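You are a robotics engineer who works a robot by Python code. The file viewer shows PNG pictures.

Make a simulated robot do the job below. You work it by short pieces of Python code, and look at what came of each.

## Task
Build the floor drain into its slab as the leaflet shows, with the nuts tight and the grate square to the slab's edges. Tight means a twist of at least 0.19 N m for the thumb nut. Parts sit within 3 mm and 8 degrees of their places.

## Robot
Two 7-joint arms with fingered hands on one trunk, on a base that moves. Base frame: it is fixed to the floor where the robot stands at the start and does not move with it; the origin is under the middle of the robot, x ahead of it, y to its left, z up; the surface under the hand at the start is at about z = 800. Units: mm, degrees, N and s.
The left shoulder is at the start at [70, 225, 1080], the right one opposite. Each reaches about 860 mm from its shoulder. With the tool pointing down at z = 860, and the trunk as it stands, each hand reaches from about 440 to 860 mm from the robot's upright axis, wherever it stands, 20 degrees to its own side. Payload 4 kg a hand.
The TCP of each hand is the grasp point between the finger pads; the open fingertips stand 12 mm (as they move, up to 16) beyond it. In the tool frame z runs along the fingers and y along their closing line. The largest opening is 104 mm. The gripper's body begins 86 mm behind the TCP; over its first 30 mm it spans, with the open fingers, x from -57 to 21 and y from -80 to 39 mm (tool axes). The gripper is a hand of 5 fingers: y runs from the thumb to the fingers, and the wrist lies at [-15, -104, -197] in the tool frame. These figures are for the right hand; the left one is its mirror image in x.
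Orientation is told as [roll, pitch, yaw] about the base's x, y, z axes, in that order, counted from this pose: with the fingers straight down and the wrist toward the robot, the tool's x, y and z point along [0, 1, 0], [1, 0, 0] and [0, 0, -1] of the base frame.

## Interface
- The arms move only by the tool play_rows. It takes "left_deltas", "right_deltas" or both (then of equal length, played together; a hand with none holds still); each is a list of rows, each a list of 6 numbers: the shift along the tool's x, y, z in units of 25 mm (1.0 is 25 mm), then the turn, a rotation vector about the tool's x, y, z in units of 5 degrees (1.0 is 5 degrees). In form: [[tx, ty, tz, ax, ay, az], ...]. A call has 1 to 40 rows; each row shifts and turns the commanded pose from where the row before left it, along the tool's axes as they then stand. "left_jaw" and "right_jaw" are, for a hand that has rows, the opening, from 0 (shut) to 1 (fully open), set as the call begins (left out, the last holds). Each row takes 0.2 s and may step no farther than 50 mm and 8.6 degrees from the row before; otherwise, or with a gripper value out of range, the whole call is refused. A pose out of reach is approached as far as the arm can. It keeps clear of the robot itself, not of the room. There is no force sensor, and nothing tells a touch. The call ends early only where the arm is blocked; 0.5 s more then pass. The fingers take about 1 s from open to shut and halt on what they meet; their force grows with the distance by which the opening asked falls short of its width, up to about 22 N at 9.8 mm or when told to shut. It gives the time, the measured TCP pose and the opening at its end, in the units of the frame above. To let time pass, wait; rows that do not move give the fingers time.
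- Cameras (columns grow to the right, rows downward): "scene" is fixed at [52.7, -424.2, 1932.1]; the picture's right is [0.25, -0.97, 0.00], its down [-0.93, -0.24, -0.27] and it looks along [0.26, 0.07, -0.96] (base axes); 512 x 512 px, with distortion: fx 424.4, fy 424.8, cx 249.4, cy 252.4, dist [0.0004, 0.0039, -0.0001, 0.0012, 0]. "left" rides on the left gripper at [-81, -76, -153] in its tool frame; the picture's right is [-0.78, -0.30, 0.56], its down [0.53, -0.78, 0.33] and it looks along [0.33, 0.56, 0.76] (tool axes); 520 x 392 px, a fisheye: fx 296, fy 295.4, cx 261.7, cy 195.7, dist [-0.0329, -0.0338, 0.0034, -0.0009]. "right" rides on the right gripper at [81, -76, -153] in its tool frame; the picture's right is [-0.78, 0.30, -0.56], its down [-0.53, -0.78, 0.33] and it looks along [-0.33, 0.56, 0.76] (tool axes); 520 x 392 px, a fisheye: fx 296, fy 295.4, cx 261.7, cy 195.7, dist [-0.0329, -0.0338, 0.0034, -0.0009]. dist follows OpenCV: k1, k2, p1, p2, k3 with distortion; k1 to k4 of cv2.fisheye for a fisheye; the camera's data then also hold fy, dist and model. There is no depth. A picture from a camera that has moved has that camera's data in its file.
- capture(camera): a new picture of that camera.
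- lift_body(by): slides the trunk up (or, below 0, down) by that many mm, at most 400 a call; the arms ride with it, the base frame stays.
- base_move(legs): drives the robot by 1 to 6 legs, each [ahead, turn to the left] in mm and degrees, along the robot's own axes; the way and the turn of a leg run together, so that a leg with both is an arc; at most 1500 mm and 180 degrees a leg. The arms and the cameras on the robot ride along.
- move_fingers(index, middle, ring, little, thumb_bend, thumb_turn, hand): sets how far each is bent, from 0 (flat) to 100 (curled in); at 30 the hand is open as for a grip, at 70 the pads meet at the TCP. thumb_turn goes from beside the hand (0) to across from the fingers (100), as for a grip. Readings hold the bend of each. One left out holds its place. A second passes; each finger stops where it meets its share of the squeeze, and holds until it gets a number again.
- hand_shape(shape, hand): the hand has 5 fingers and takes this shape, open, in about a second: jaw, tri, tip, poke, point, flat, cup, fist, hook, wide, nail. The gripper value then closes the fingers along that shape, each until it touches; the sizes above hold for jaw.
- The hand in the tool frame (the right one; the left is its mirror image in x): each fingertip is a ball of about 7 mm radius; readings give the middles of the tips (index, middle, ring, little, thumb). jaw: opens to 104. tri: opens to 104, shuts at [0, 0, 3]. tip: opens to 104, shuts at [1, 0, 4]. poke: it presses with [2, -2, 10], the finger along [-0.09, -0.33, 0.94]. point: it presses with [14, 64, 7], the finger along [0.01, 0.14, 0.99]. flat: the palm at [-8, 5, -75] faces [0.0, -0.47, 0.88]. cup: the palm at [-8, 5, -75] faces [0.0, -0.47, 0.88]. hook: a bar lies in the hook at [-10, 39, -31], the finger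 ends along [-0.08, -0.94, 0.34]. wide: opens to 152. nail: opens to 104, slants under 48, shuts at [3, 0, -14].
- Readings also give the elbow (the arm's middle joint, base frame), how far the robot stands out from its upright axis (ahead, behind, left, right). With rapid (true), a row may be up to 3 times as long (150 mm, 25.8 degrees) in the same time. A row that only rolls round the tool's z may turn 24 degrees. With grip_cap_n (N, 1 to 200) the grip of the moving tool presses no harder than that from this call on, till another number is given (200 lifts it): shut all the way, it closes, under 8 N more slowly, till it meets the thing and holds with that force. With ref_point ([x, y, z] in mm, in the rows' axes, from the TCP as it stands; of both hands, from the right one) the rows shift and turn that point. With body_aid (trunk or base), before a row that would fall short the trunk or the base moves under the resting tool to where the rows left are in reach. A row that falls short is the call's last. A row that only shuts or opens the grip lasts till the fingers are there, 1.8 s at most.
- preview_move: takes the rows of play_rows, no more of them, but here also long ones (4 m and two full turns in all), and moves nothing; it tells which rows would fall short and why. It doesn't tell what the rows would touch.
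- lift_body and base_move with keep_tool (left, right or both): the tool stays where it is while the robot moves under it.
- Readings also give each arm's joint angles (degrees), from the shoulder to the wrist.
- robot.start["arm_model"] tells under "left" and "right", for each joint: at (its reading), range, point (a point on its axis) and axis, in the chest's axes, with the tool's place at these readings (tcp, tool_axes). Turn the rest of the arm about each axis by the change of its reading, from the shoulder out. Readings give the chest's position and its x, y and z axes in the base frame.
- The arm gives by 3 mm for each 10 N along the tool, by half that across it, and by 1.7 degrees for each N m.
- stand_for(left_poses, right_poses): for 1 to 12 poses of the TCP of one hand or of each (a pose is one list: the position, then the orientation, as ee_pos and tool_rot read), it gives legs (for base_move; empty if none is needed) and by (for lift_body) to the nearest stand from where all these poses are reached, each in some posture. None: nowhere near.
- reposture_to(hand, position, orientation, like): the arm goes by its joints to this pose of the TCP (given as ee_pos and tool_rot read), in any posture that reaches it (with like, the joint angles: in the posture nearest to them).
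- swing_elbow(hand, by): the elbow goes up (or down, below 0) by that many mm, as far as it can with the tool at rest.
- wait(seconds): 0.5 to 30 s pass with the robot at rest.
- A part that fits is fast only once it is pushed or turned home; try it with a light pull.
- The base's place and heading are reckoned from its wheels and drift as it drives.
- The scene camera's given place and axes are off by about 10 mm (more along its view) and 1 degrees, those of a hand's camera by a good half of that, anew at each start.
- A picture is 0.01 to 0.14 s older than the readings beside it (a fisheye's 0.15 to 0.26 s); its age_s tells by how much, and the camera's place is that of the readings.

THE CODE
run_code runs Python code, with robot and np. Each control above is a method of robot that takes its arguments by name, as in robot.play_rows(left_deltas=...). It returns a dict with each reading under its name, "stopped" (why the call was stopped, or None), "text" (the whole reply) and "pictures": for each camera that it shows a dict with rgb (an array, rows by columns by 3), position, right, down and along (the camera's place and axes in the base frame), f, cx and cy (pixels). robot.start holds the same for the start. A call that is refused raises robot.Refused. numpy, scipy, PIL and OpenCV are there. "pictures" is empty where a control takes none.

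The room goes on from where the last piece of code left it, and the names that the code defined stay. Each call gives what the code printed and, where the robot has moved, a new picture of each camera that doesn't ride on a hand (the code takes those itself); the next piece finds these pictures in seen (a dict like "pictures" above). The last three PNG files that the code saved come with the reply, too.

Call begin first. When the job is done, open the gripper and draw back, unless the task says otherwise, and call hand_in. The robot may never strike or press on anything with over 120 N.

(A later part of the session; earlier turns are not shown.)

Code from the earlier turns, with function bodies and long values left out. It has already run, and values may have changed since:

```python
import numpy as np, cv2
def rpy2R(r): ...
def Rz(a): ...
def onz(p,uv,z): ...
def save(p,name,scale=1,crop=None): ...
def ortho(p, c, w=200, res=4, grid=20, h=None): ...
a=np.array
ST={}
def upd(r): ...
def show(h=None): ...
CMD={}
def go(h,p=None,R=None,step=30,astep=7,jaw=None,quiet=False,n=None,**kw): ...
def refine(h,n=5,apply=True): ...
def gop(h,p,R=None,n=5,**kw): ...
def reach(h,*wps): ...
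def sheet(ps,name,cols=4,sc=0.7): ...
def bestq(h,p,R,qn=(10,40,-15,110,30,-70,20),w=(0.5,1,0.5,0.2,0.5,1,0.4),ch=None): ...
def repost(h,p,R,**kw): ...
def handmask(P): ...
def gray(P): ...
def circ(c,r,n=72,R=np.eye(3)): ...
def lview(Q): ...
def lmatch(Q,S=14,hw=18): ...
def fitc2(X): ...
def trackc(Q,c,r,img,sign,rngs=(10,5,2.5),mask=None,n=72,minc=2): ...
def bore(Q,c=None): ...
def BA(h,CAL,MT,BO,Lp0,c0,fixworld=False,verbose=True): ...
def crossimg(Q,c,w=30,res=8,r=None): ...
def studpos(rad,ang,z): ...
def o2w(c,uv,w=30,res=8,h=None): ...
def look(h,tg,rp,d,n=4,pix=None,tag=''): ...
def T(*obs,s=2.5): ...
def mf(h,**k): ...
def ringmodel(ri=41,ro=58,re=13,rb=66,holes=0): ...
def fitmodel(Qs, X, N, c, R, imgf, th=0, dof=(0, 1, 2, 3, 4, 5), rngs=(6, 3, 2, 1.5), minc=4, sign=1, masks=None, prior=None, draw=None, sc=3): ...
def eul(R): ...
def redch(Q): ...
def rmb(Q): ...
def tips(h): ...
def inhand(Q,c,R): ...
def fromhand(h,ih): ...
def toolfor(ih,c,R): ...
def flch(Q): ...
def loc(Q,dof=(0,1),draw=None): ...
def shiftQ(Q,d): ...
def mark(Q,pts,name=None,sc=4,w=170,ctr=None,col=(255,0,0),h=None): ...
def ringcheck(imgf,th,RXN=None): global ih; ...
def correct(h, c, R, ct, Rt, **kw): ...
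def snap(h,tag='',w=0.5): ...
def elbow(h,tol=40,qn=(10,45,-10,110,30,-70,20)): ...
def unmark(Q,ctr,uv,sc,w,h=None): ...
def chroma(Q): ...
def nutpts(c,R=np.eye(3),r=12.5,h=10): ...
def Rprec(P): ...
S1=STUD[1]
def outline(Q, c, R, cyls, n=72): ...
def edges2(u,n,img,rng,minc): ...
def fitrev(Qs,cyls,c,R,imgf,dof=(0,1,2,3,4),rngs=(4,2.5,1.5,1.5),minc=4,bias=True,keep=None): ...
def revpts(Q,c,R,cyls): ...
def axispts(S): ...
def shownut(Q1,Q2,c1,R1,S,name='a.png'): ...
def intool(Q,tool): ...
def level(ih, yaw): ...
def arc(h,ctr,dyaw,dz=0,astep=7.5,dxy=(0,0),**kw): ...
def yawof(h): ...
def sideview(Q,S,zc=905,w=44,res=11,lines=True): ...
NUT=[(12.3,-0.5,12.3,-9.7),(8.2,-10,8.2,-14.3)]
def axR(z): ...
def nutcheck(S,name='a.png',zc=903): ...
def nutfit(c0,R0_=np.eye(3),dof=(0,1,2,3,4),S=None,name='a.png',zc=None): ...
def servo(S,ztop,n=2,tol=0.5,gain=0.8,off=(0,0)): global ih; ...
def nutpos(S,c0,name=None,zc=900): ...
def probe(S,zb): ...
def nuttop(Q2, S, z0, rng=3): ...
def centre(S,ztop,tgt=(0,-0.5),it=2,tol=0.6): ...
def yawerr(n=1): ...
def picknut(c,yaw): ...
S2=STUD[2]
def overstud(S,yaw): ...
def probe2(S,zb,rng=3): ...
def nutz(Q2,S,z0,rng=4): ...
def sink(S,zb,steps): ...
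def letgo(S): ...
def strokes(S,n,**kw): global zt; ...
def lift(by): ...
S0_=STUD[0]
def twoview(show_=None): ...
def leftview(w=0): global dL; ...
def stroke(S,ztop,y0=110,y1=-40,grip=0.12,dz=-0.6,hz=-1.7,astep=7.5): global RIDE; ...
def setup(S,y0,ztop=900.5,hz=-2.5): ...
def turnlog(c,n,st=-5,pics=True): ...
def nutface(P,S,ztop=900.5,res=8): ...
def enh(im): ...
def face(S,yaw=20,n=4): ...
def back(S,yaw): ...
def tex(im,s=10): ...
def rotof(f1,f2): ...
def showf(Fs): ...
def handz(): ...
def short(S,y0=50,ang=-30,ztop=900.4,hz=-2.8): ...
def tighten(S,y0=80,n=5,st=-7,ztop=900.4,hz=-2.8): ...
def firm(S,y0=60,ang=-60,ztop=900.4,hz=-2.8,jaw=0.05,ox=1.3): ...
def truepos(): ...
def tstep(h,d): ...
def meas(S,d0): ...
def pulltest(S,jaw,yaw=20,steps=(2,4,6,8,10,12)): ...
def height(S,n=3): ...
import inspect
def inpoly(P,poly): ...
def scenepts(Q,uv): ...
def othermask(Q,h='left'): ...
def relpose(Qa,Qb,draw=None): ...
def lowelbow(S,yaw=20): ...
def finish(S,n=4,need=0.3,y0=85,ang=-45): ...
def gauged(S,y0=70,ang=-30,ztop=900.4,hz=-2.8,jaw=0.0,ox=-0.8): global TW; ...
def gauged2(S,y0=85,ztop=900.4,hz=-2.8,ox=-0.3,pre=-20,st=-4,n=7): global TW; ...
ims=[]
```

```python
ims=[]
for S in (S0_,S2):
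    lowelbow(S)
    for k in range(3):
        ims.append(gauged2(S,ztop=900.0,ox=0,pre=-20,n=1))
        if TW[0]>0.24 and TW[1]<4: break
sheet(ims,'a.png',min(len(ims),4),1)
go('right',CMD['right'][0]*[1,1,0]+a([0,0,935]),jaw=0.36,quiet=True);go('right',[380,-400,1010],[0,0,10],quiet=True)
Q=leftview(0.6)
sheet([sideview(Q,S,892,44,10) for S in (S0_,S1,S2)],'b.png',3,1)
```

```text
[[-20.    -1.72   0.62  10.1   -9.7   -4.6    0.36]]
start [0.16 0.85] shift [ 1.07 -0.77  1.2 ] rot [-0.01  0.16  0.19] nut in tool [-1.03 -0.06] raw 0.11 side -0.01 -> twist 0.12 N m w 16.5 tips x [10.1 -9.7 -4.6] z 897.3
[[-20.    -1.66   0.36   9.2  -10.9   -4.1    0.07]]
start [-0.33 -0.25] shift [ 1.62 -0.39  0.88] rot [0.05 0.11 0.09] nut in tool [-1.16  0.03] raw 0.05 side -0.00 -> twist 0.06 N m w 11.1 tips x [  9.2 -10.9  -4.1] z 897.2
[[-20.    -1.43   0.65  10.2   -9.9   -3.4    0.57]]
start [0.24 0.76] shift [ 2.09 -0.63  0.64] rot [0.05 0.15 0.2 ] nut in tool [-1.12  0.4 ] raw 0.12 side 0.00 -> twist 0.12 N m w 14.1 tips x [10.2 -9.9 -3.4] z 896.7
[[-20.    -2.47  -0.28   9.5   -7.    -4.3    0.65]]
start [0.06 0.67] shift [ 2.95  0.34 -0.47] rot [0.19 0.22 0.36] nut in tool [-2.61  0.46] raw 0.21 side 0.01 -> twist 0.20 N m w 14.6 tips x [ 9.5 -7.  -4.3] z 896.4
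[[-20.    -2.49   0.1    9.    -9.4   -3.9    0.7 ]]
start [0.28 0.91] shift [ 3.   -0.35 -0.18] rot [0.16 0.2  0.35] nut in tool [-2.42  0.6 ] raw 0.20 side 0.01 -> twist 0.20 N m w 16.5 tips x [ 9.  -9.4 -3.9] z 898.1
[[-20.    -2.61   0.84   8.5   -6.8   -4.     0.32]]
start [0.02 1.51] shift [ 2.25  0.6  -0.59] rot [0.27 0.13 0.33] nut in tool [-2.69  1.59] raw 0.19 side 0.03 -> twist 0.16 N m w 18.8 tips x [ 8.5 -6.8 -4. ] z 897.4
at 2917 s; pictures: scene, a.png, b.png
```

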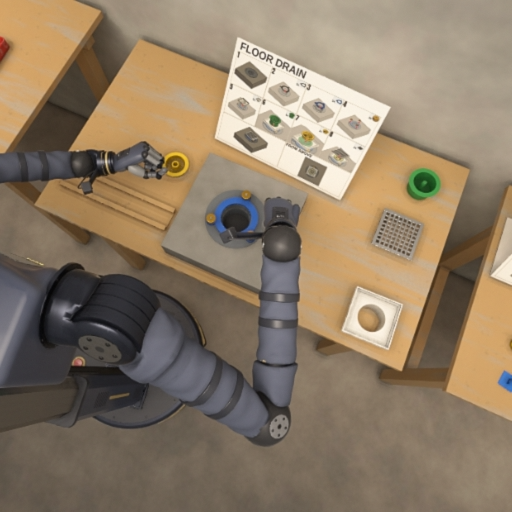

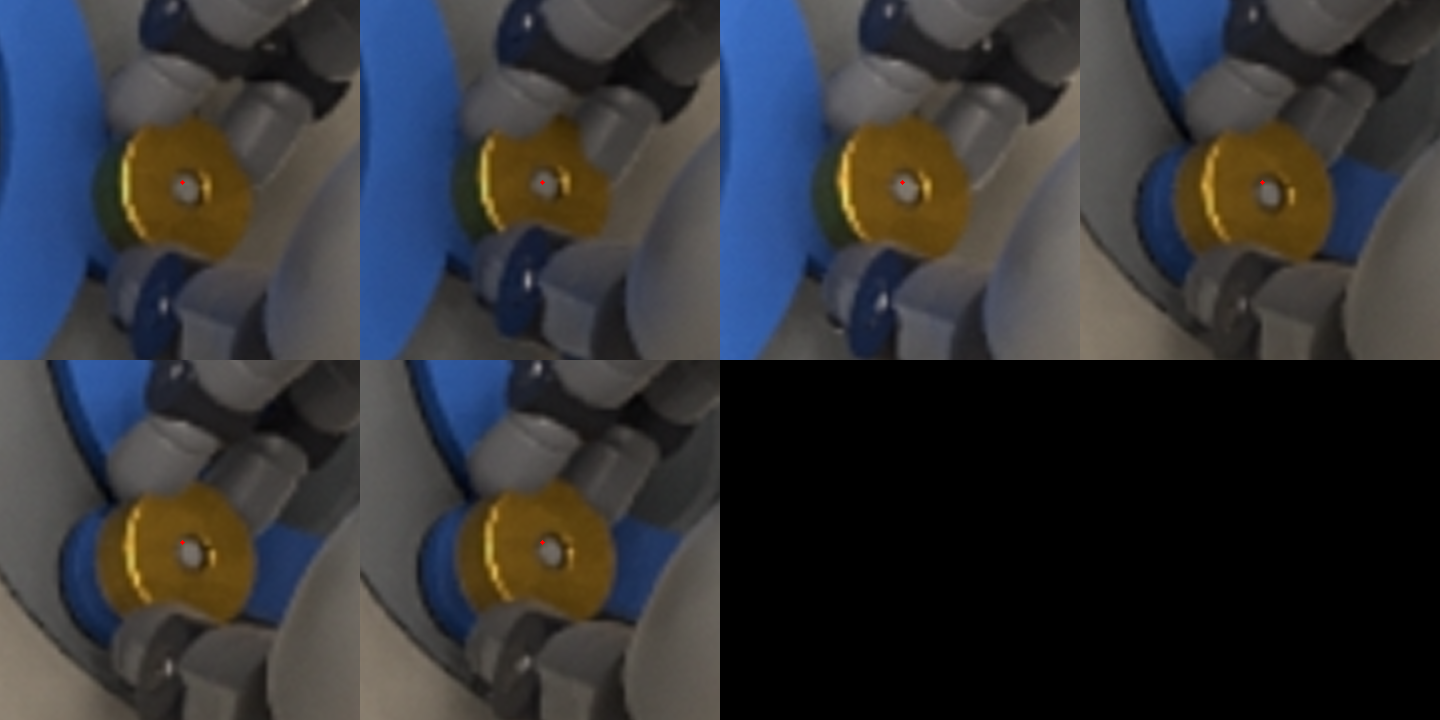

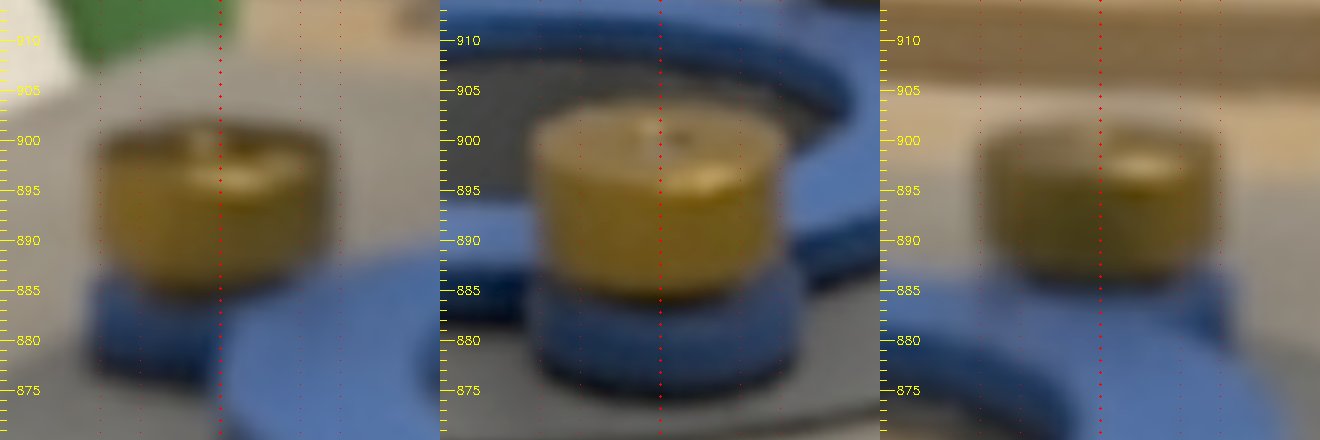

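```python
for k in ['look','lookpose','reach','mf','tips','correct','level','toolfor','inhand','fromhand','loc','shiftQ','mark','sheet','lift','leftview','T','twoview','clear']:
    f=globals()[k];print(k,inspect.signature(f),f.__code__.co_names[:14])
print(reach('right',([300,-600,1030],[0,0,-10]),([260,-700,1000],[0,0,-10]),([260,-700,850],[0,0,-10])))
print(reach('right',([300,-600,1030],[0,0,-50]),([260,-700,1000],[0,0,-100]),([260,-700,850],[0,0,-100])))
for yaw in (-100,-55,-10,35,80):
    for p in ([260,-700,850],[424,-302,920]):
        q,e=bestq('right',p,rpy2R([0,0,yaw]));print(yaw,p,q.round(),round(e,1))
```

```text
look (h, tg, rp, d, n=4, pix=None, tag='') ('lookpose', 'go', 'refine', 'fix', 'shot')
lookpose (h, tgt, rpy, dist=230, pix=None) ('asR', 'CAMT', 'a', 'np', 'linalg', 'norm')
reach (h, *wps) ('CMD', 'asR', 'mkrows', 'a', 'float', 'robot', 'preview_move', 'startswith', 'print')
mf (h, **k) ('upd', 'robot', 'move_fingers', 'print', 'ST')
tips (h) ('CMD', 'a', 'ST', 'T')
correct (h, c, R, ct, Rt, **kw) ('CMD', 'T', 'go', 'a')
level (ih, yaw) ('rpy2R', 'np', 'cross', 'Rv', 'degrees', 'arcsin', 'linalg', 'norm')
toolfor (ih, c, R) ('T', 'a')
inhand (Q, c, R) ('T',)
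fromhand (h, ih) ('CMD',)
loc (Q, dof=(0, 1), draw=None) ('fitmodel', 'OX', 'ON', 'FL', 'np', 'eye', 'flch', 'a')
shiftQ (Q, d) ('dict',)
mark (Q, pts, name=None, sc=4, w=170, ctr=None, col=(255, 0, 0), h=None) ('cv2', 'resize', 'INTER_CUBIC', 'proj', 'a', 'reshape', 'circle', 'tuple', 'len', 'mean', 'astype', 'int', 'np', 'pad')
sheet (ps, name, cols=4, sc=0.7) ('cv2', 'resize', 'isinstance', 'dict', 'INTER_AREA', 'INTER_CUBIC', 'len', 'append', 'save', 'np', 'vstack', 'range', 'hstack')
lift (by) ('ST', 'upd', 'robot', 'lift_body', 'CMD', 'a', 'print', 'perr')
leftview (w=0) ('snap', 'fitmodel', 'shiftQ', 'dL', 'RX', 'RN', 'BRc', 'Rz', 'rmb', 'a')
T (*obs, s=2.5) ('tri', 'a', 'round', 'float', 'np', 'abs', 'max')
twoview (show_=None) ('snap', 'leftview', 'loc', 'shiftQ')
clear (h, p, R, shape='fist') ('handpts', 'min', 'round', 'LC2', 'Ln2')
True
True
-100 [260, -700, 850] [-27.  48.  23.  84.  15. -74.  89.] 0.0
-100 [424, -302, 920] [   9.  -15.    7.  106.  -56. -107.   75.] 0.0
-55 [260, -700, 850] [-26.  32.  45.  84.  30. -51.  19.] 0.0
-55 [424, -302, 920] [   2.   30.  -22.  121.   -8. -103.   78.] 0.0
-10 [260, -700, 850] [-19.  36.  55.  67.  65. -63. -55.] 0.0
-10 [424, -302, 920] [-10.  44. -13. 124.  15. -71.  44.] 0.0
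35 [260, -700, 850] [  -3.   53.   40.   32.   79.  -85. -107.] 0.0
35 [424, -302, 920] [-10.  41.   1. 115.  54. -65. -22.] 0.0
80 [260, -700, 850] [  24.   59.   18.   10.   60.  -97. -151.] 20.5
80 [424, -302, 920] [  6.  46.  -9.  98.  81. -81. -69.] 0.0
at 2917 s; pictures: scene
```

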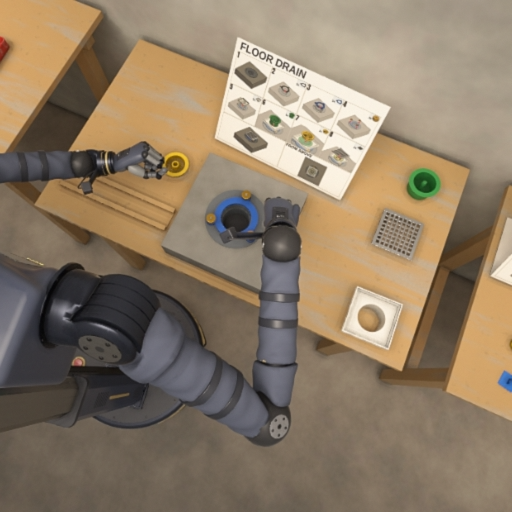

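```python
upd(robot.hand_shape(shape='wide',hand='right'))
print(ST['right_fingertips'],ST['right_bend'])
go('right',[300,-600,1010],[0,0,-30],quiet=True)
FP=[]
for p,rp in (([250,-700,930],[0,0,-10]),([250,-690,930],[0,0,-55]),([262,-690,930],[0,0,-100])):
    go('right',p,rp,quiet=True);refine('right',4);FP.append(snap('right'));show('right')
save(FP[0],'a.png',2.5);save(FP[2],'b.png',2.5)
save(leftview(),'c.png',5,crop=(400,130,520,220))
```

```text
[[5.9, 80.0, -12.3], [-10.8, 77.7, -9.5], [-28.5, 76.1, -11.8], [-46.8, 69.2, -28.7], [-1.0, -82.8, -14.0]] [17.0, 19.0, 19.0, 13.0, 0.0, 100.0]
right [248.6, -698.1, 929.4] [0.1, 0.0, -10.3] w 151.3 J [-36.9, 42.5, 56.2, 79.8, 76.9, -61.3, -42.1] elb [-58.5, -459.9, 1133.8] t 2925.5
right [249.7, -691.2, 931.4] [-0.1, -0.1, -54.7] w 151.3 J [-31.3, 32.7, 53.5, 98.0, 32.7, -64.0, 19.4] elb [-60.6, -414.8, 1092.1] t 2931.1
right [261.4, -689.3, 930.6] [-0.1, 0.0, -99.9] w 151.3 J [-12.3, 30.1, 45.0, 96.7, -1.8, -89.5, 60.0] elb [25.6, -400.8, 1050.7] t 2936.5
at 2937 s; pictures: scene, a.png, b.png, c.png
```

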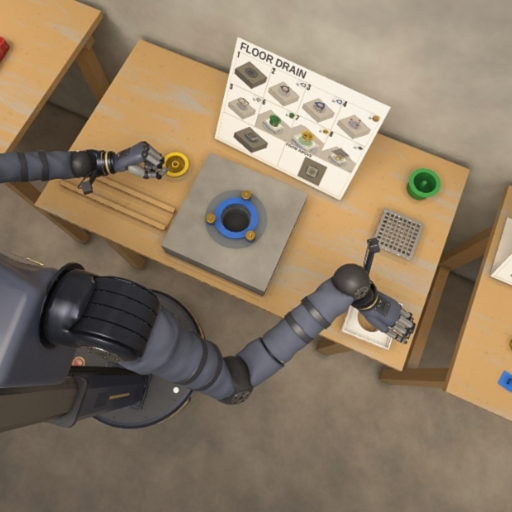

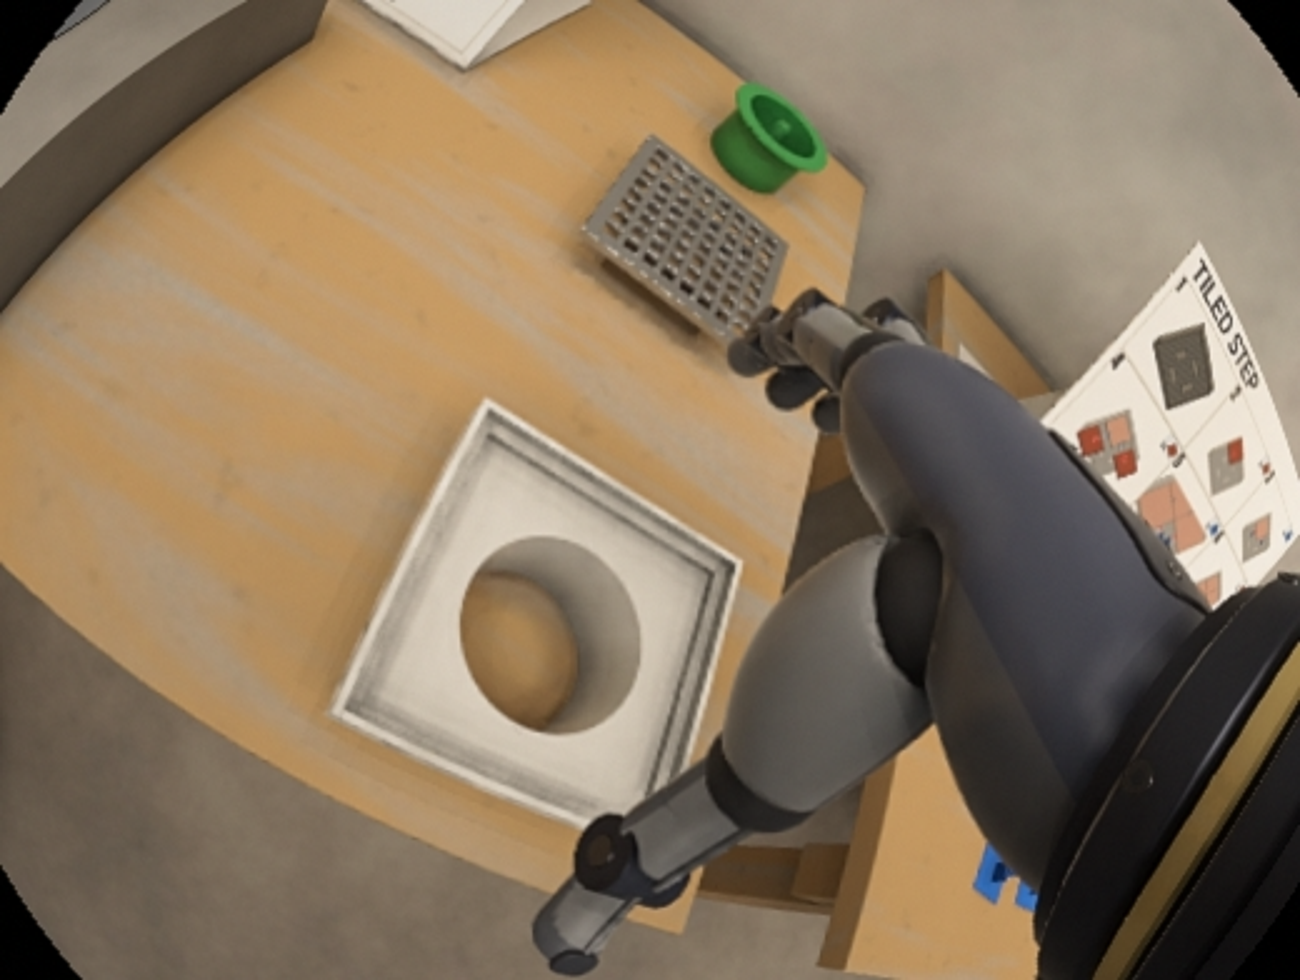

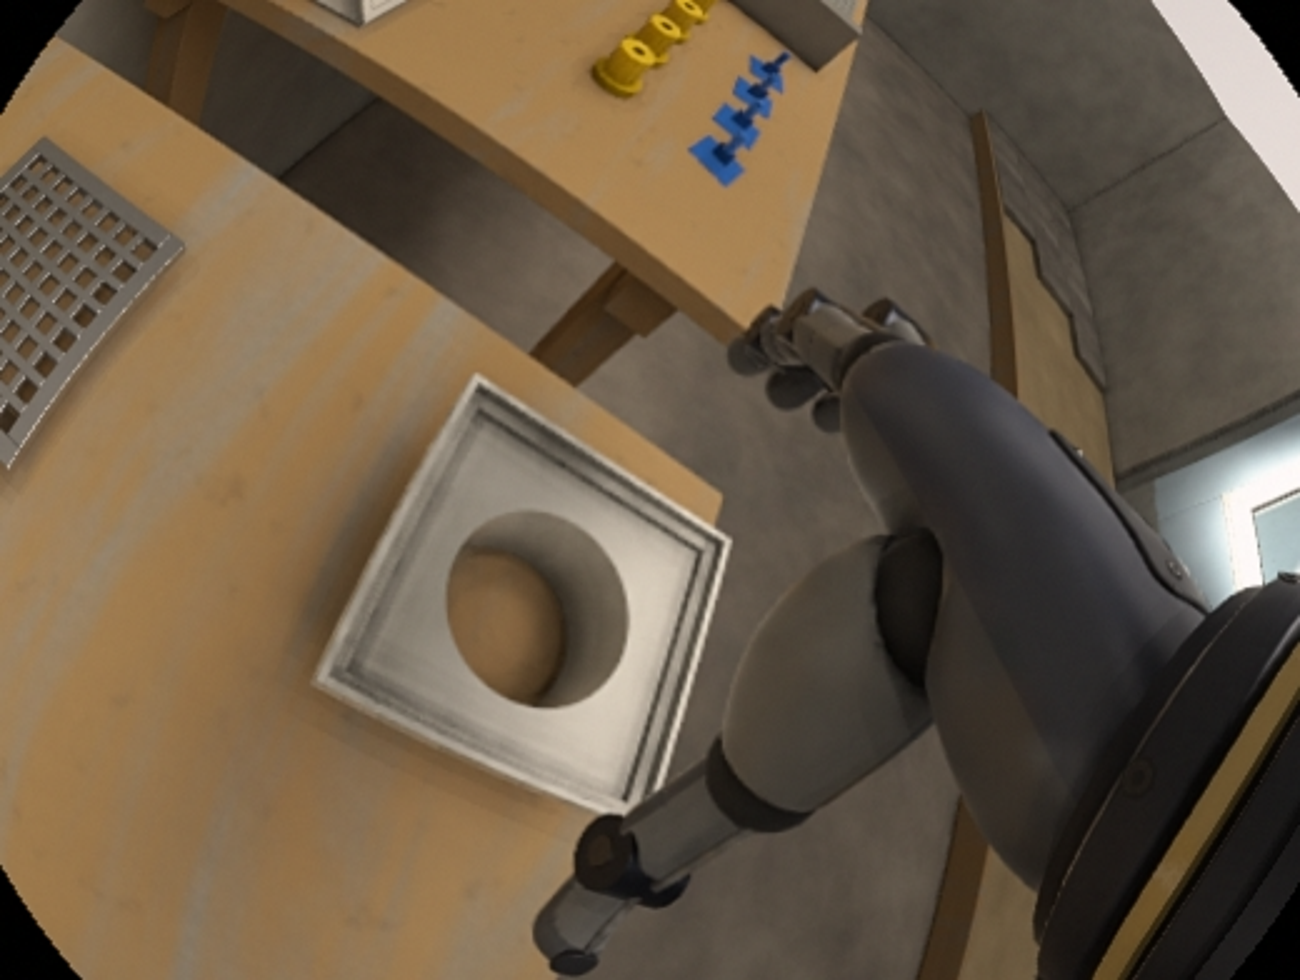

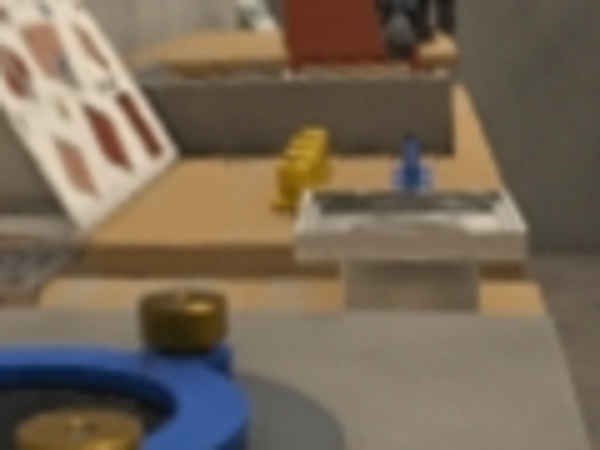

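```python
A_=T((FP[0],(487,398)),(FP[2],(314,683)));B_=T((FP[0],(743,563)),(FP[2],(477,373)));print(A_,B_)
zt_=(A_[0][2]+B_[0][2])/2
D_=onz(FP[0],a([332,713])/2.5-.3,zt_);C_=onz(FP[2],a([732,542])/2.5-.3,zt_);print(D_,C_)
cs=a([A_[0],B_[0],C_,D_]);print([np.linalg.norm(cs[i]-cs[(i+1)%4]).round(1) for i in range(4)],cs.mean(0))
def sqmodel(w,n=40,m=4):
    X=[];N=[]
    for j in range(4):
        t=np.linspace(-w/2+m,w/2-m,n);X.append(np.c_[np.full(n,w/2),t,0*t]@Rz(90*j).T);N.append(np.tile(Rz(90*j)[:,0],(n,1)))
    return np.vstack(X),np.vstack(N)
cF=cs.mean(0)
sheet([ortho(Q,cF,170,4,20) for Q in FP],'a.png',3,0.73)
QL=leftview();save(sideview(QL,cF,850,150,6),'b.png')
```

```text
(array([ 328.9, -654.9,  862.5]), 1.2) (array([ 311.7, -778.6,  861.9]), 0.0)
[ 206.1  -639.07  862.2 ] [ 188.91 -760.9   862.2 ]
[np.float64(124.9), np.float64(124.1), np.float64(123.0), np.float64(123.8)] [ 258.9  -708.37  862.2 ]
at 2937 s; pictures: a.png, b.png
```

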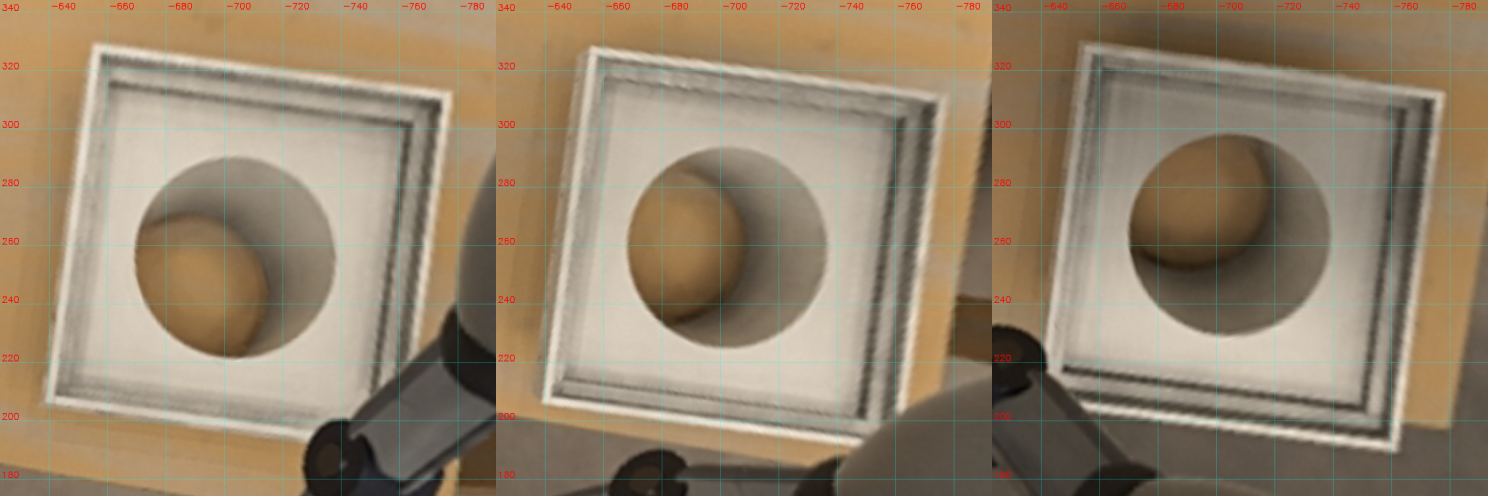

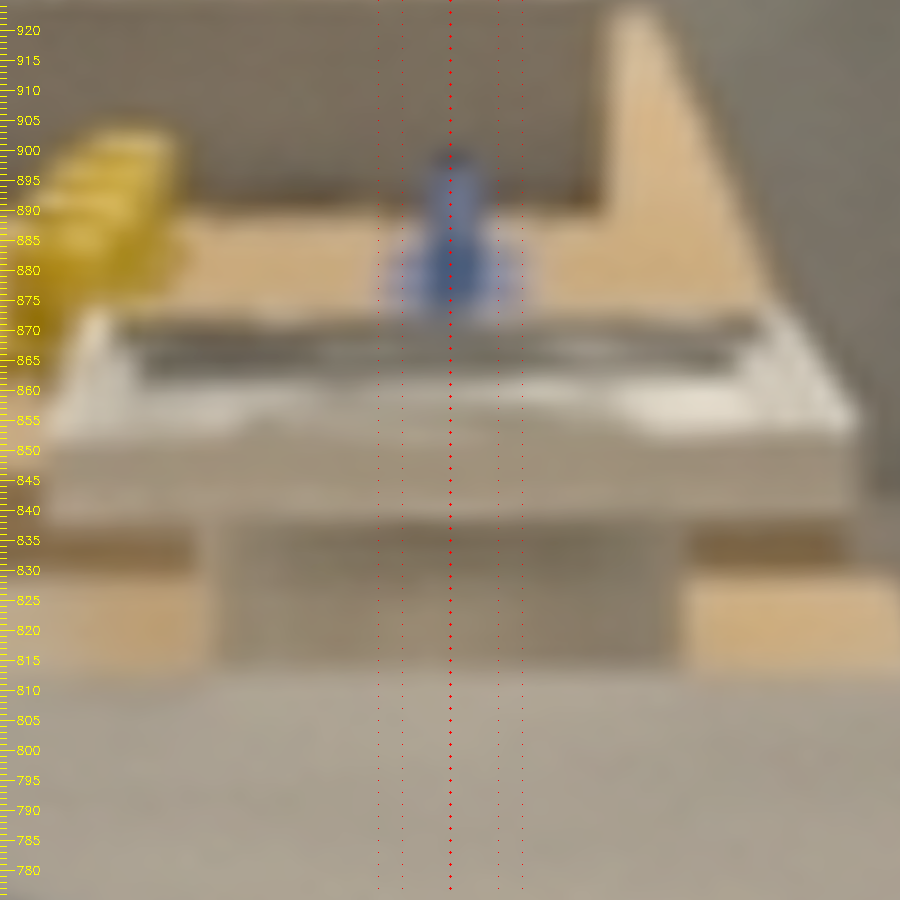

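```python
def whitech(Q):
    r=Q['rgb'].astype(float);return -(r[...,2]*1.5-r[...,0]*0.5)
def framemodel(w=124,rh=36,zh=-12):
    X,N=sqmodel(w);x,n=circ([0,0,zh],rh,60);return np.vstack([X,x]),np.vstack([N,-n])
for Q in FP:
    X,N=sqmodel(124)
    c,R,i=fitmodel([Q],X,N,cF,Rz(-7.9),whitech,th=15,dof=(0,1,5),masks=[handmask(Q)]);print(c,eul(R),i)
for w in (123,124,125):
    X,N=sqmodel(w);c,R,i=fitmodel(FP,X,N,cF,Rz(-7.9),whitech,th=15,dof=(0,1,2,5),masks=[handmask(Q) for Q in FP]);print(w,c,eul(R),i)
for z in (848,850,852):
    print(z,[np.r_[trackc(Q,[cF[0],cF[1],z],36,-whitech(Q),1,rngs=(5,2.5,2))[0][:2],trackc(Q,[cF[0],cF[1],z],36,-whitech(Q),1,rngs=(5,2.5,2))[1]].round(1) for Q in FP])
go('right',[300,-560,1000],[0,0,-10],quiet=True)
for b in ((17,19,0),(22,23,5),(25,26,10),(28,28,15)):
    mf('right',index=b[0],middle=b[1],thumb_bend=b[2],ring=5,little=5)
```

```text
[ 259.57 -710.02  862.2 ] [ 0.    0.   -7.49] {'n': 71, 'inl': 62, 'mad': 0.1}
[ 258.1 -713.1  862.2] [ 0.    0.   -7.74] {'n': 111, 'inl': 111, 'mad': 0.14}
[ 258.44 -710.49  862.2 ] [ 0.    0.   -7.73] {'n': 83, 'inl': 81, 'mad': 0.16}
123 [ 258.71 -709.3   862.85] [ 0.    0.   -7.53] {'n': 198, 'inl': 177, 'mad': 0.23}
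124 [ 258.56 -709.81  861.29] [ 0.    0.   -7.54] {'n': 191, 'inl': 180, 'mad': 0.22}
125 [ 258.57 -710.4   859.45] [ 0.    0.   -7.62] {'n': 174, 'inl': 166, 'mad': 0.17}
848 [array([ 260.4, -709.8,   36.6]), array([ 258.6, -710.2,   36.4]), array([ 257.9, -709.7,   36.7])]
850 [array([ 259.7, -709. ,   36.3]), array([ 258.7, -709.1,   36.1]), array([ 258.7, -709. ,   36.4])]
852 [array([ 259.1, -708.1,   36. ]), array([ 258.8, -708. ,   35.8]), array([ 259.5, -708.3,   36.1])]
fingers 136.3 [19.0, 21.0, 10.0, 2.0, 0.0, 100.0] [[8.8, 74.2, -3.8], [-10.8, 75.5, 0.2], [-30.6, 86.1, -14.3], [-52.3, 74.9, -34.4], [-19.6, -74.5, -9.9]]
fingers 130.8 [22.0, 23.0, 5.0, 2.0, 3.0, 100.0] [[7.0, 70.3, -3.3], [-10.9, 70.7, 2.4], [-32.0, 93.0, -18.7], [-52.3, 74.9, -34.4], [-19.2, -73.2, -7.5]]
fingers 123.4 [28.0, 26.0, 5.0, 2.0, 4.0, 100.0] [[7.1, 63.8, 0.3], [-10.7, 65.4, 2.7], [-32.0, 93.0, -18.7], [-52.3, 74.9, -34.4], [-19.0, -71.9, -7.0]]
fingers 114.4 [31.0, 28.0, 5.0, 2.0, 20.0, 100.0] [[6.0, 59.3, 1.9], [-11.3, 62.8, 3.0], [-32.0, 93.0, -18.7], [-52.3, 74.9, -34.4], [-19.1, -67.4, -5.4]]
at 2944 s; pictures: scene
```

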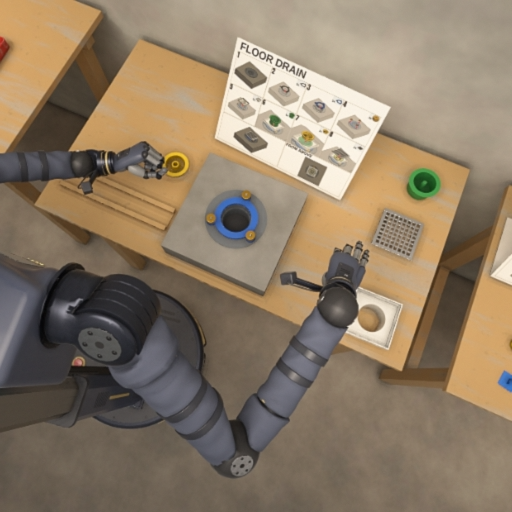

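```python
upd(robot.hand_shape(shape='wide',hand='right'))
for j in (0.95,0.9,0.86,0.82,0.78,0.74):
    go('right',jaw=j,n=3,quiet=True);print(j,ST['right_grip_width'],ST['right_fingertips'],ST['right_bend'])
go('right',[400,-340,975],[0,0,-9.6],jaw=0.82,quiet=True)
Q=leftview(0.6);save(Q,'a.png',4,crop=(270,0,520,260))
```

```text
0.95 144.0 [[6.6, 79.6, -10.7], [-10.7, 78.2, -9.9], [-27.5, 79.4, -14.0], [-45.1, 74.9, -34.8], [-0.1, -80.2, -11.4]] [17.0, 18.0, 16.0, 2.0, 0.0, 100.0]
0.9 139.5 [[5.7, 74.8, -7.7], [-11.7, 74.4, -7.6], [-27.9, 76.1, -11.3], [-44.0, 71.3, -31.1], [0.3, -76.1, -8.7]] [20.0, 21.0, 19.0, 9.0, 0.0, 100.0]
0.86 129.9 [[5.7, 71.0, -4.9], [-10.8, 73.0, -4.2], [-27.3, 73.3, -8.1], [-42.8, 69.2, -27.8], [1.4, -72.8, -5.9]] [23.0, 22.0, 21.0, 13.0, 0.0, 100.0]
0.82 125.5 [[6.1, 68.3, -3.2], [-10.6, 68.9, -1.2], [-26.1, 70.0, -6.5], [-43.7, 66.8, -27.2], [0.4, -69.3, -4.6]] [25.0, 25.0, 23.0, 16.0, 0.0, 100.0]
0.78 118.6 [[6.5, 66.3, -0.5], [-11.0, 65.9, -0.2], [-26.8, 66.3, -4.2], [-43.0, 63.6, -23.9], [-0.2, -66.8, -3.3]] [26.0, 26.0, 25.0, 21.0, 5.0, 97.0]
0.74 111.4 [[6.6, 63.2, 0.6], [-10.8, 63.9, 2.2], [-26.6, 63.8, -2.0], [-43.1, 61.1, -21.8], [0.2, -63.4, -1.3]] [28.0, 28.0, 27.0, 26.0, 38.0, 97.0]
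at 2956 s; pictures: scene, a.png
```

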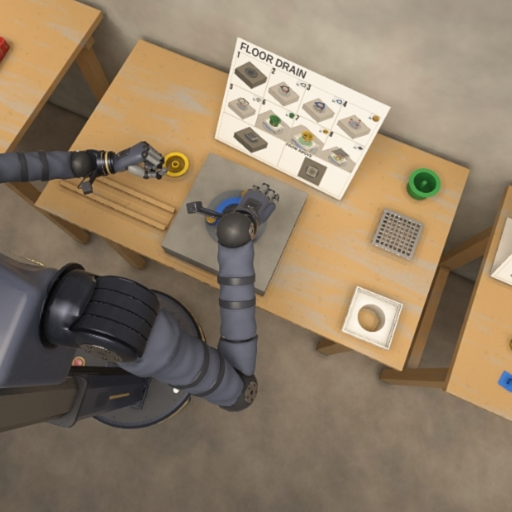

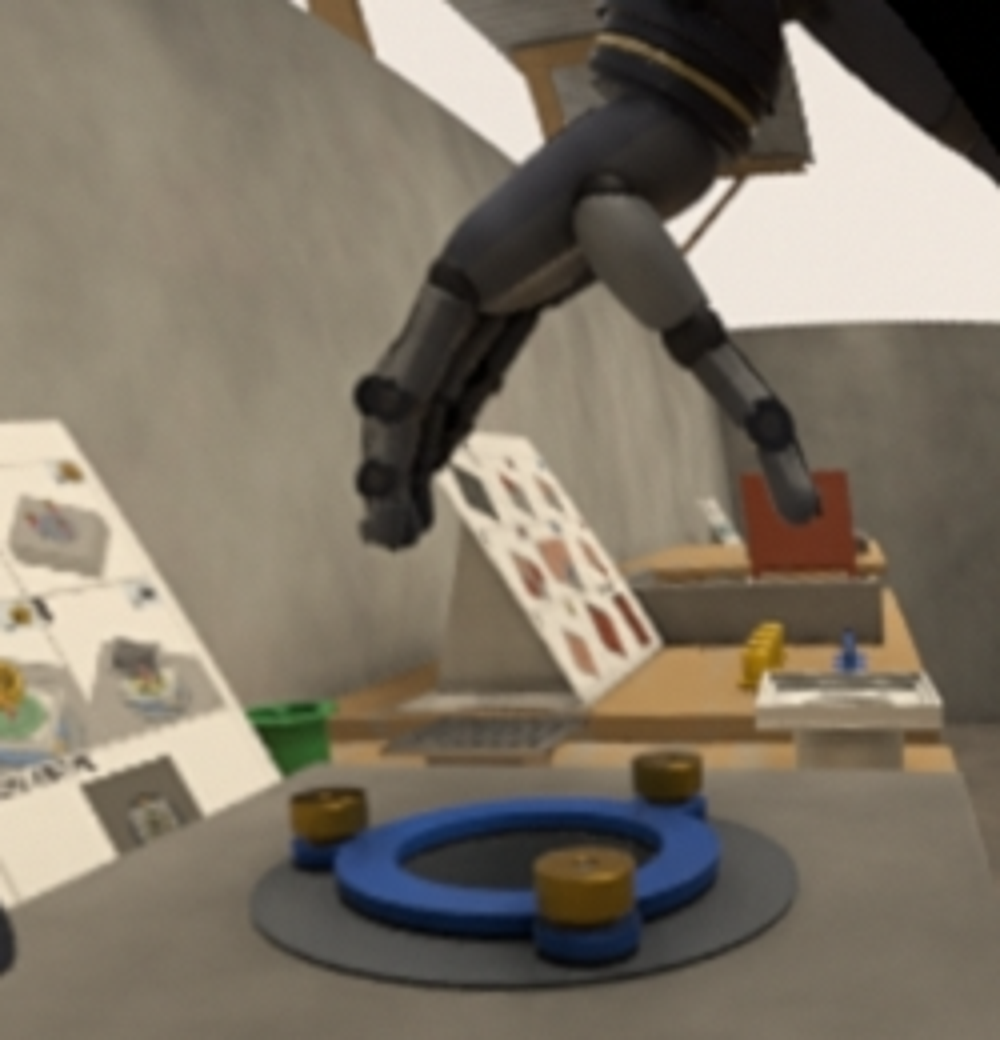

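```python
cF=a([258.8,-709.0,862.0]);RF=Rz(-7.6)
FX,FN=framemodel(124,36.2,-11.5)
def framefit(Qs,c,R,dof=(0,1,5),draw=None,rngs=(5,3,2,1.5),masks=None):
    return fitmodel(Qs,FX,FN,c,R,whitech,th=0,dof=dof,rngs=rngs,masks=masks,draw=draw,minc=3)
def framefit(Qs,c,R,dof=(0,1,5),draw=None,rngs=(5,3,2,1.5),masks=None):
    th=np.r_[np.full(160,15.),np.zeros(60)]
    return fitmodel(Qs,FX,FN,c,R,lambda Q:-gray(Q),th=th,dof=dof,rngs=rngs,masks=masks,draw=draw,minc=3)
go('right',[300,-560,1000],[0,0,-7.6],jaw=1.0,quiet=True)
repost('right',[262,-690,990],[0,0,-7.6],qn=(-19,36,55,80,65,-63,-45))
Rt=rpy2R([0,0,-7.6])
ihF=a([-5,2.5,-10.5])
pg=cF-Rt@ihF;print(pg)
gop('right',pg+[0,0,35],Rt)
Q=snap('right');show('right')
c,R,i=framefit([Q],cF,RF,draw='a.png');print(c,eul(R),i,inhand(Q,c,R)[0])
```

```text
[ 256.98 -703.71  851.5 ]
right [256.3, -703.8, 886.0] [0.1, -0.3, -7.7] w 151.9 J [-25.8, 40.0, 54.5, 71.0, 72.6, -64.0, -52.6] elb [-24.6, -450.1, 1102.8] t 2966.2
[ 259.73 -709.46  862.  ] [ 0.    0.   -7.56] {'n': 119, 'inl': 117, 'mad': 0.12} [-5.33  3.49 24.5 ]
at 2966 s; pictures: scene, a.png
```

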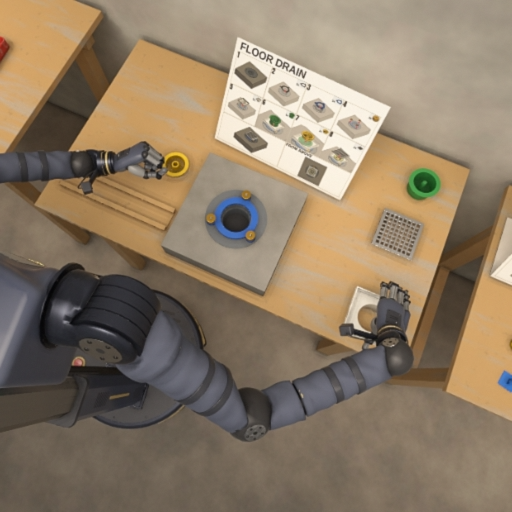

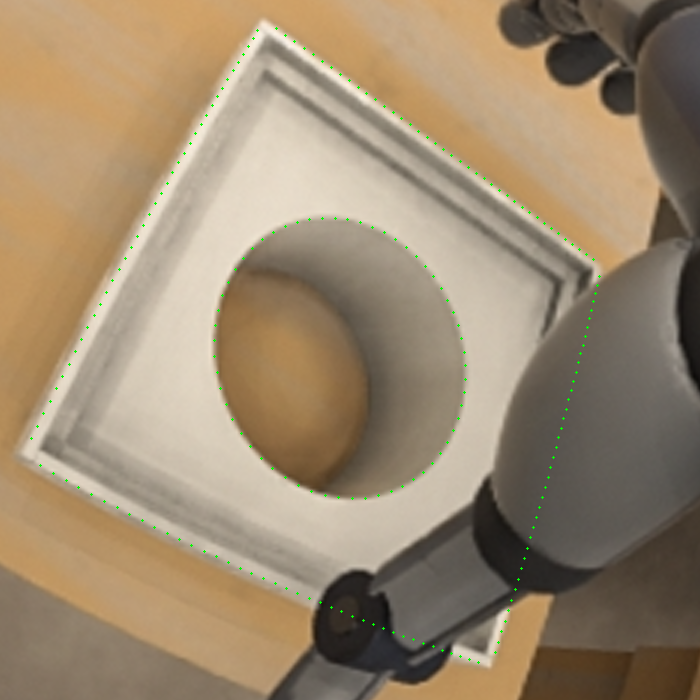

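```python
cF2=c.copy();pg=cF2-Rt@ihF
go('right',pg+[0,0,10],Rt,jaw=0.95,step=10,quiet=True);refine('right',4);go('right',pg,step=5,quiet=True)
Q=snap('right');c,R,i=framefit([Q],cF2,RF,dof=(0,1,2,5));print(c,eul(R),i,inhand(Q,c,R)[0])
go('right',jaw=0.68,n=8,quiet=True,grip_cap_n=14);upd(robot.wait(seconds=1));print(ST['right_grip_width'],ST['right_fingertips'])
Q=snap('right');c,R,i=framefit([Q],cF2,RF,dof=(0,1,2,3,4,5));print(c,eul(R),i,inhand(Q,c,R)[0])
go('right',CMD['right'][0]+[0,0,12],step=4,quiet=True);print(ST['right_grip_width'],ST['right_fingertips'])
Q=snap('right');c,R,i=framefit([Q],c+[0,0,12],R,dof=(0,1,2,3,4,5),rngs=(8,5,3,2,1.5),draw='a.png');print(c,eul(R),i,inhand(Q,c,R)[0])
QL=leftview();save(sideview(QL,cF,880,200,4),'b.png')
```

```text
[ 261.95 -710.6   859.06] [ 0.    0.   -7.76] {'n': 98, 'inl': 96, 'mad': 0.1} [-5.81  4.9  -7.54]
117.7 [[6.0, 67.6, -2.2], [-11.2, 65.2, -0.3], [-27.2, 66.5, -4.3], [-43.3, 54.7, -19.1], [-0.7, -68.0, -2.7]]
[ 259.25 -708.93  859.21] [-5.95 -1.48 -7.53] {'n': 91, 'inl': 85, 'mad': 0.12} [-4.52  2.   -7.71]
117.0 [[6.6, 66.8, -0.9], [-10.1, 66.4, -0.2], [-27.2, 66.5, -4.3], [-43.3, 54.7, -19.1], [-0.7, -68.0, -2.7]]
[ 258.6  -708.01  869.74] [-7.13 -2.65 -7.17] {'n': 102, 'inl': 95, 'mad': 0.17} [-3.69  1.23 -6.24]
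at 2977 s; pictures: scene, a.png, b.png
```

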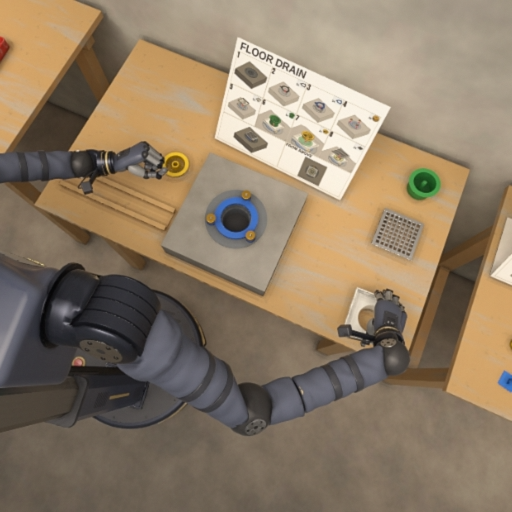

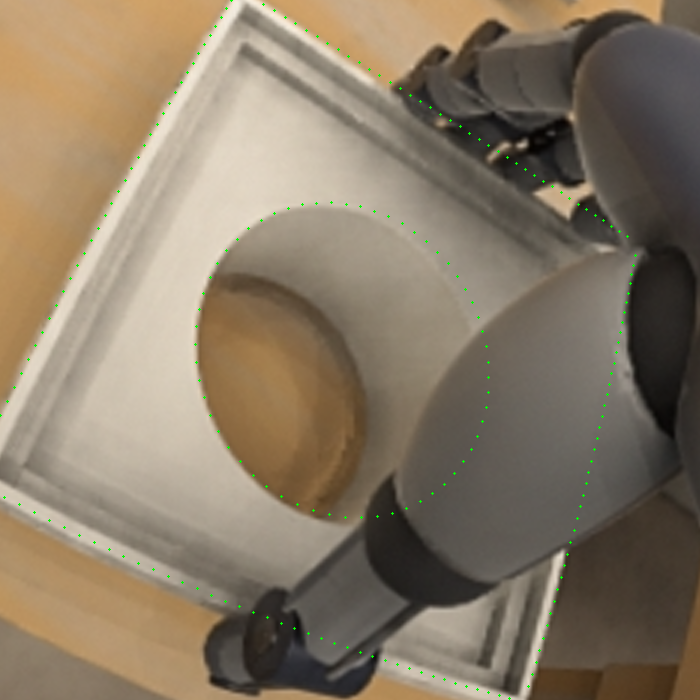

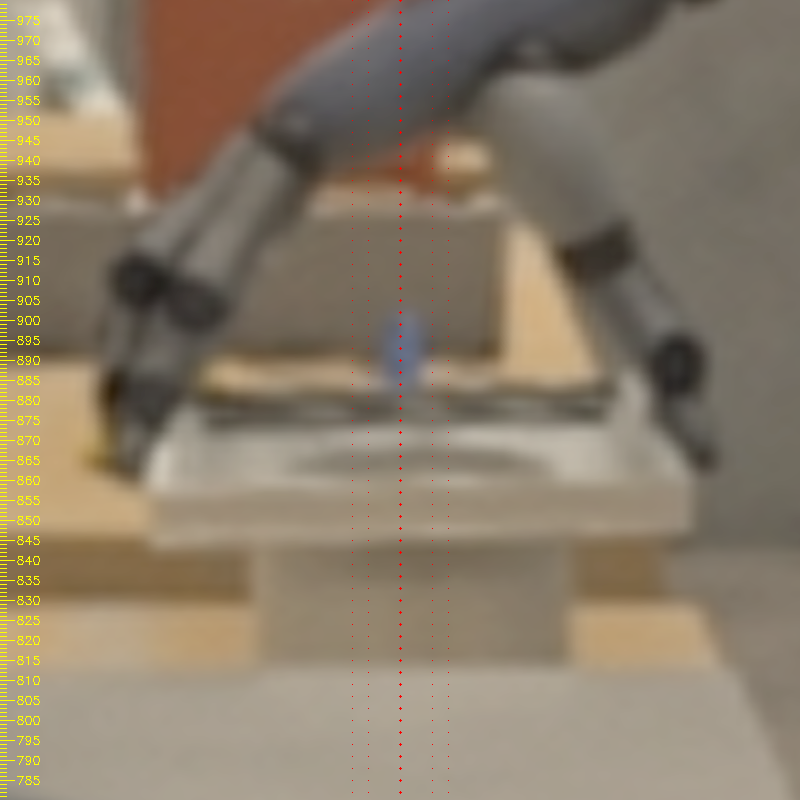

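```python
go('right',CMD['right'][0]-[0,0,11],step=3,quiet=True)
go('right',jaw=0.8,n=3,quiet=True);go('right',jaw=0.95,n=3,quiet=True)
refine('right',4)
Q=snap('right');c,R,i=framefit([Q],cF2,RF,dof=(0,1,2,3,4,5),rngs=(8,5,3,2,1.5));print(c,eul(R),i,inhand(Q,c,R)[0])
c,R,i=framefit([Q],c,Rz(eul(R)[2]),dof=(0,1,2,5),draw='a.png');print(c,eul(R),i,inhand(Q,c,R)[0]);show('right')
QL=leftview();save(sideview(QL,cF,880,200,4),'b.png')
```

```text
[ 257.17 -710.75  863.43] [ 0.24  2.67 -8.76] {'n': 103, 'inl': 101, 'mad': 0.14} [ -5.67   0.94 -11.27]
[ 257.35 -711.14  860.49] [ 0.    0.   -8.63] {'n': 107, 'inl': 105, 'mad': 0.1} [-6.05  1.14 -8.33]
right [257.7, -703.9, 852.3] [0.2, -0.4, -7.6] w 144.5 J [-22.4, 39.2, 51.7, 64.9, 72.7, -61.0, -57.5] elb [-12.7, -444.8, 1093.3] t 2984.0
at 2984 s; pictures: scene, a.png, b.png
```

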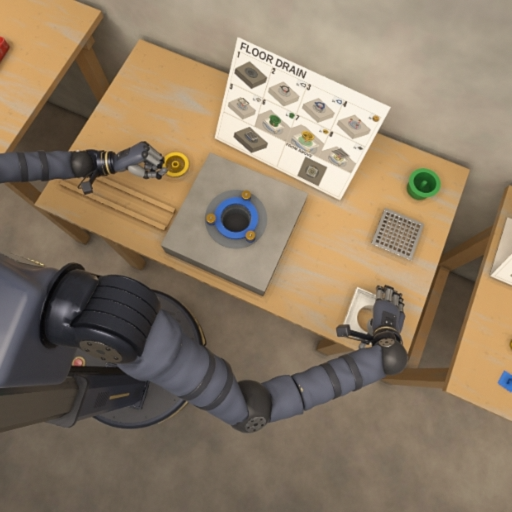

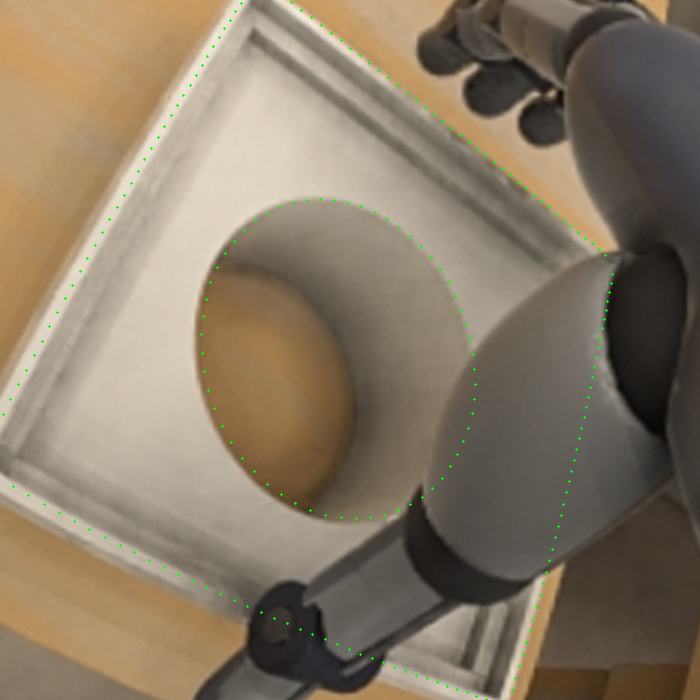

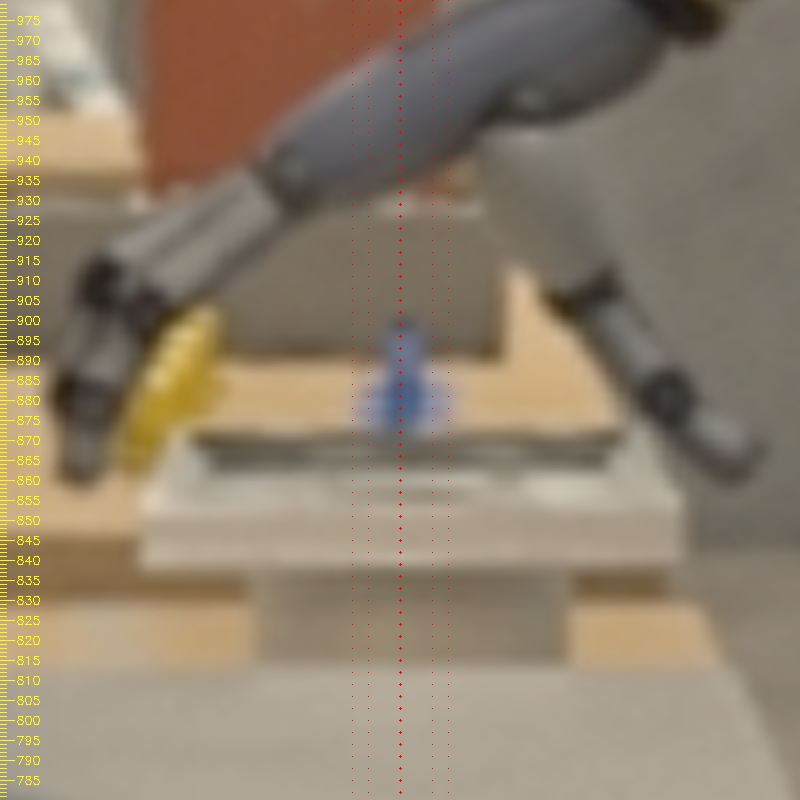

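```python
def satch(Q):
    r=Q['rgb'].astype(float);return 200*(r[...,0]-r[...,2])/(r.sum(-1)/3+20)
SX,SN=sqmodel(124)
c,R,i=fitmodel([Q],SX,SN,[257.5,-711,862],Rz(-8.6),satch,th=15,dof=(0,1,5),rngs=(5,3,2,1.5));print(c,eul(R),i)
print(trackc(Q,[c[0],c[1],850.5],36,gray(Q),1,rngs=(4,2.5,2),mask=handmask(Q))[:2])
cF2=c.copy();Rt=rpy2R([0,0,eul(R)[2]]);ihF=a([-5,3.5,-14])
go('right',cF2-Rt@ihF,Rt,step=3,quiet=True)
go('right',jaw=0.68,n=8,quiet=True,grip_cap_n=14);upd(robot.wait(seconds=1));print(ST['right_grip_width'],ST['right_fingertips'])
go('right',CMD['right'][0]+[0,0,12],step=4,quiet=True);print(ST['right_grip_width'],ST['right_fingertips'])
Q=snap('right');c,R,i=fitmodel([Q],SX,SN,cF2+[0,0,11],Rz(eul(R)[2]),satch,th=15,rngs=(8,5,3,2,1.5),draw='a.png');print(c,eul(R),i,inhand(Q,c,R)[0])
QL=leftview();save(sideview(QL,cF,880,200,4),'b.png')
```

```text
[ 255.43 -708.9   862.  ] [ 0.    0.   -8.82] {'n': 87, 'inl': 83, 'mad': 0.13}
(array([ 255.97, -709.42,  850.5 ]), np.float64(36.38307070753594))
118.9 [[6.4, 67.2, -1.9], [-11.1, 65.2, 0.0], [-28.5, 67.6, -4.0], [-43.3, 57.8, -20.5], [0.2, -70.2, -4.4]]
118.8 [[5.5, 67.1, -1.8], [-11.1, 65.2, 0.0], [-28.5, 67.6, -4.0], [-43.3, 57.8, -20.5], [-1.4, -69.8, -4.0]]
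[ 251.11 -707.26  872.93] [-1.93  0.11 -8.91] {'n': 88, 'inl': 87, 'mad': 0.11} [ -4.05  -1.02 -12.93]
at 2990 s; pictures: scene, a.png, b.png
```

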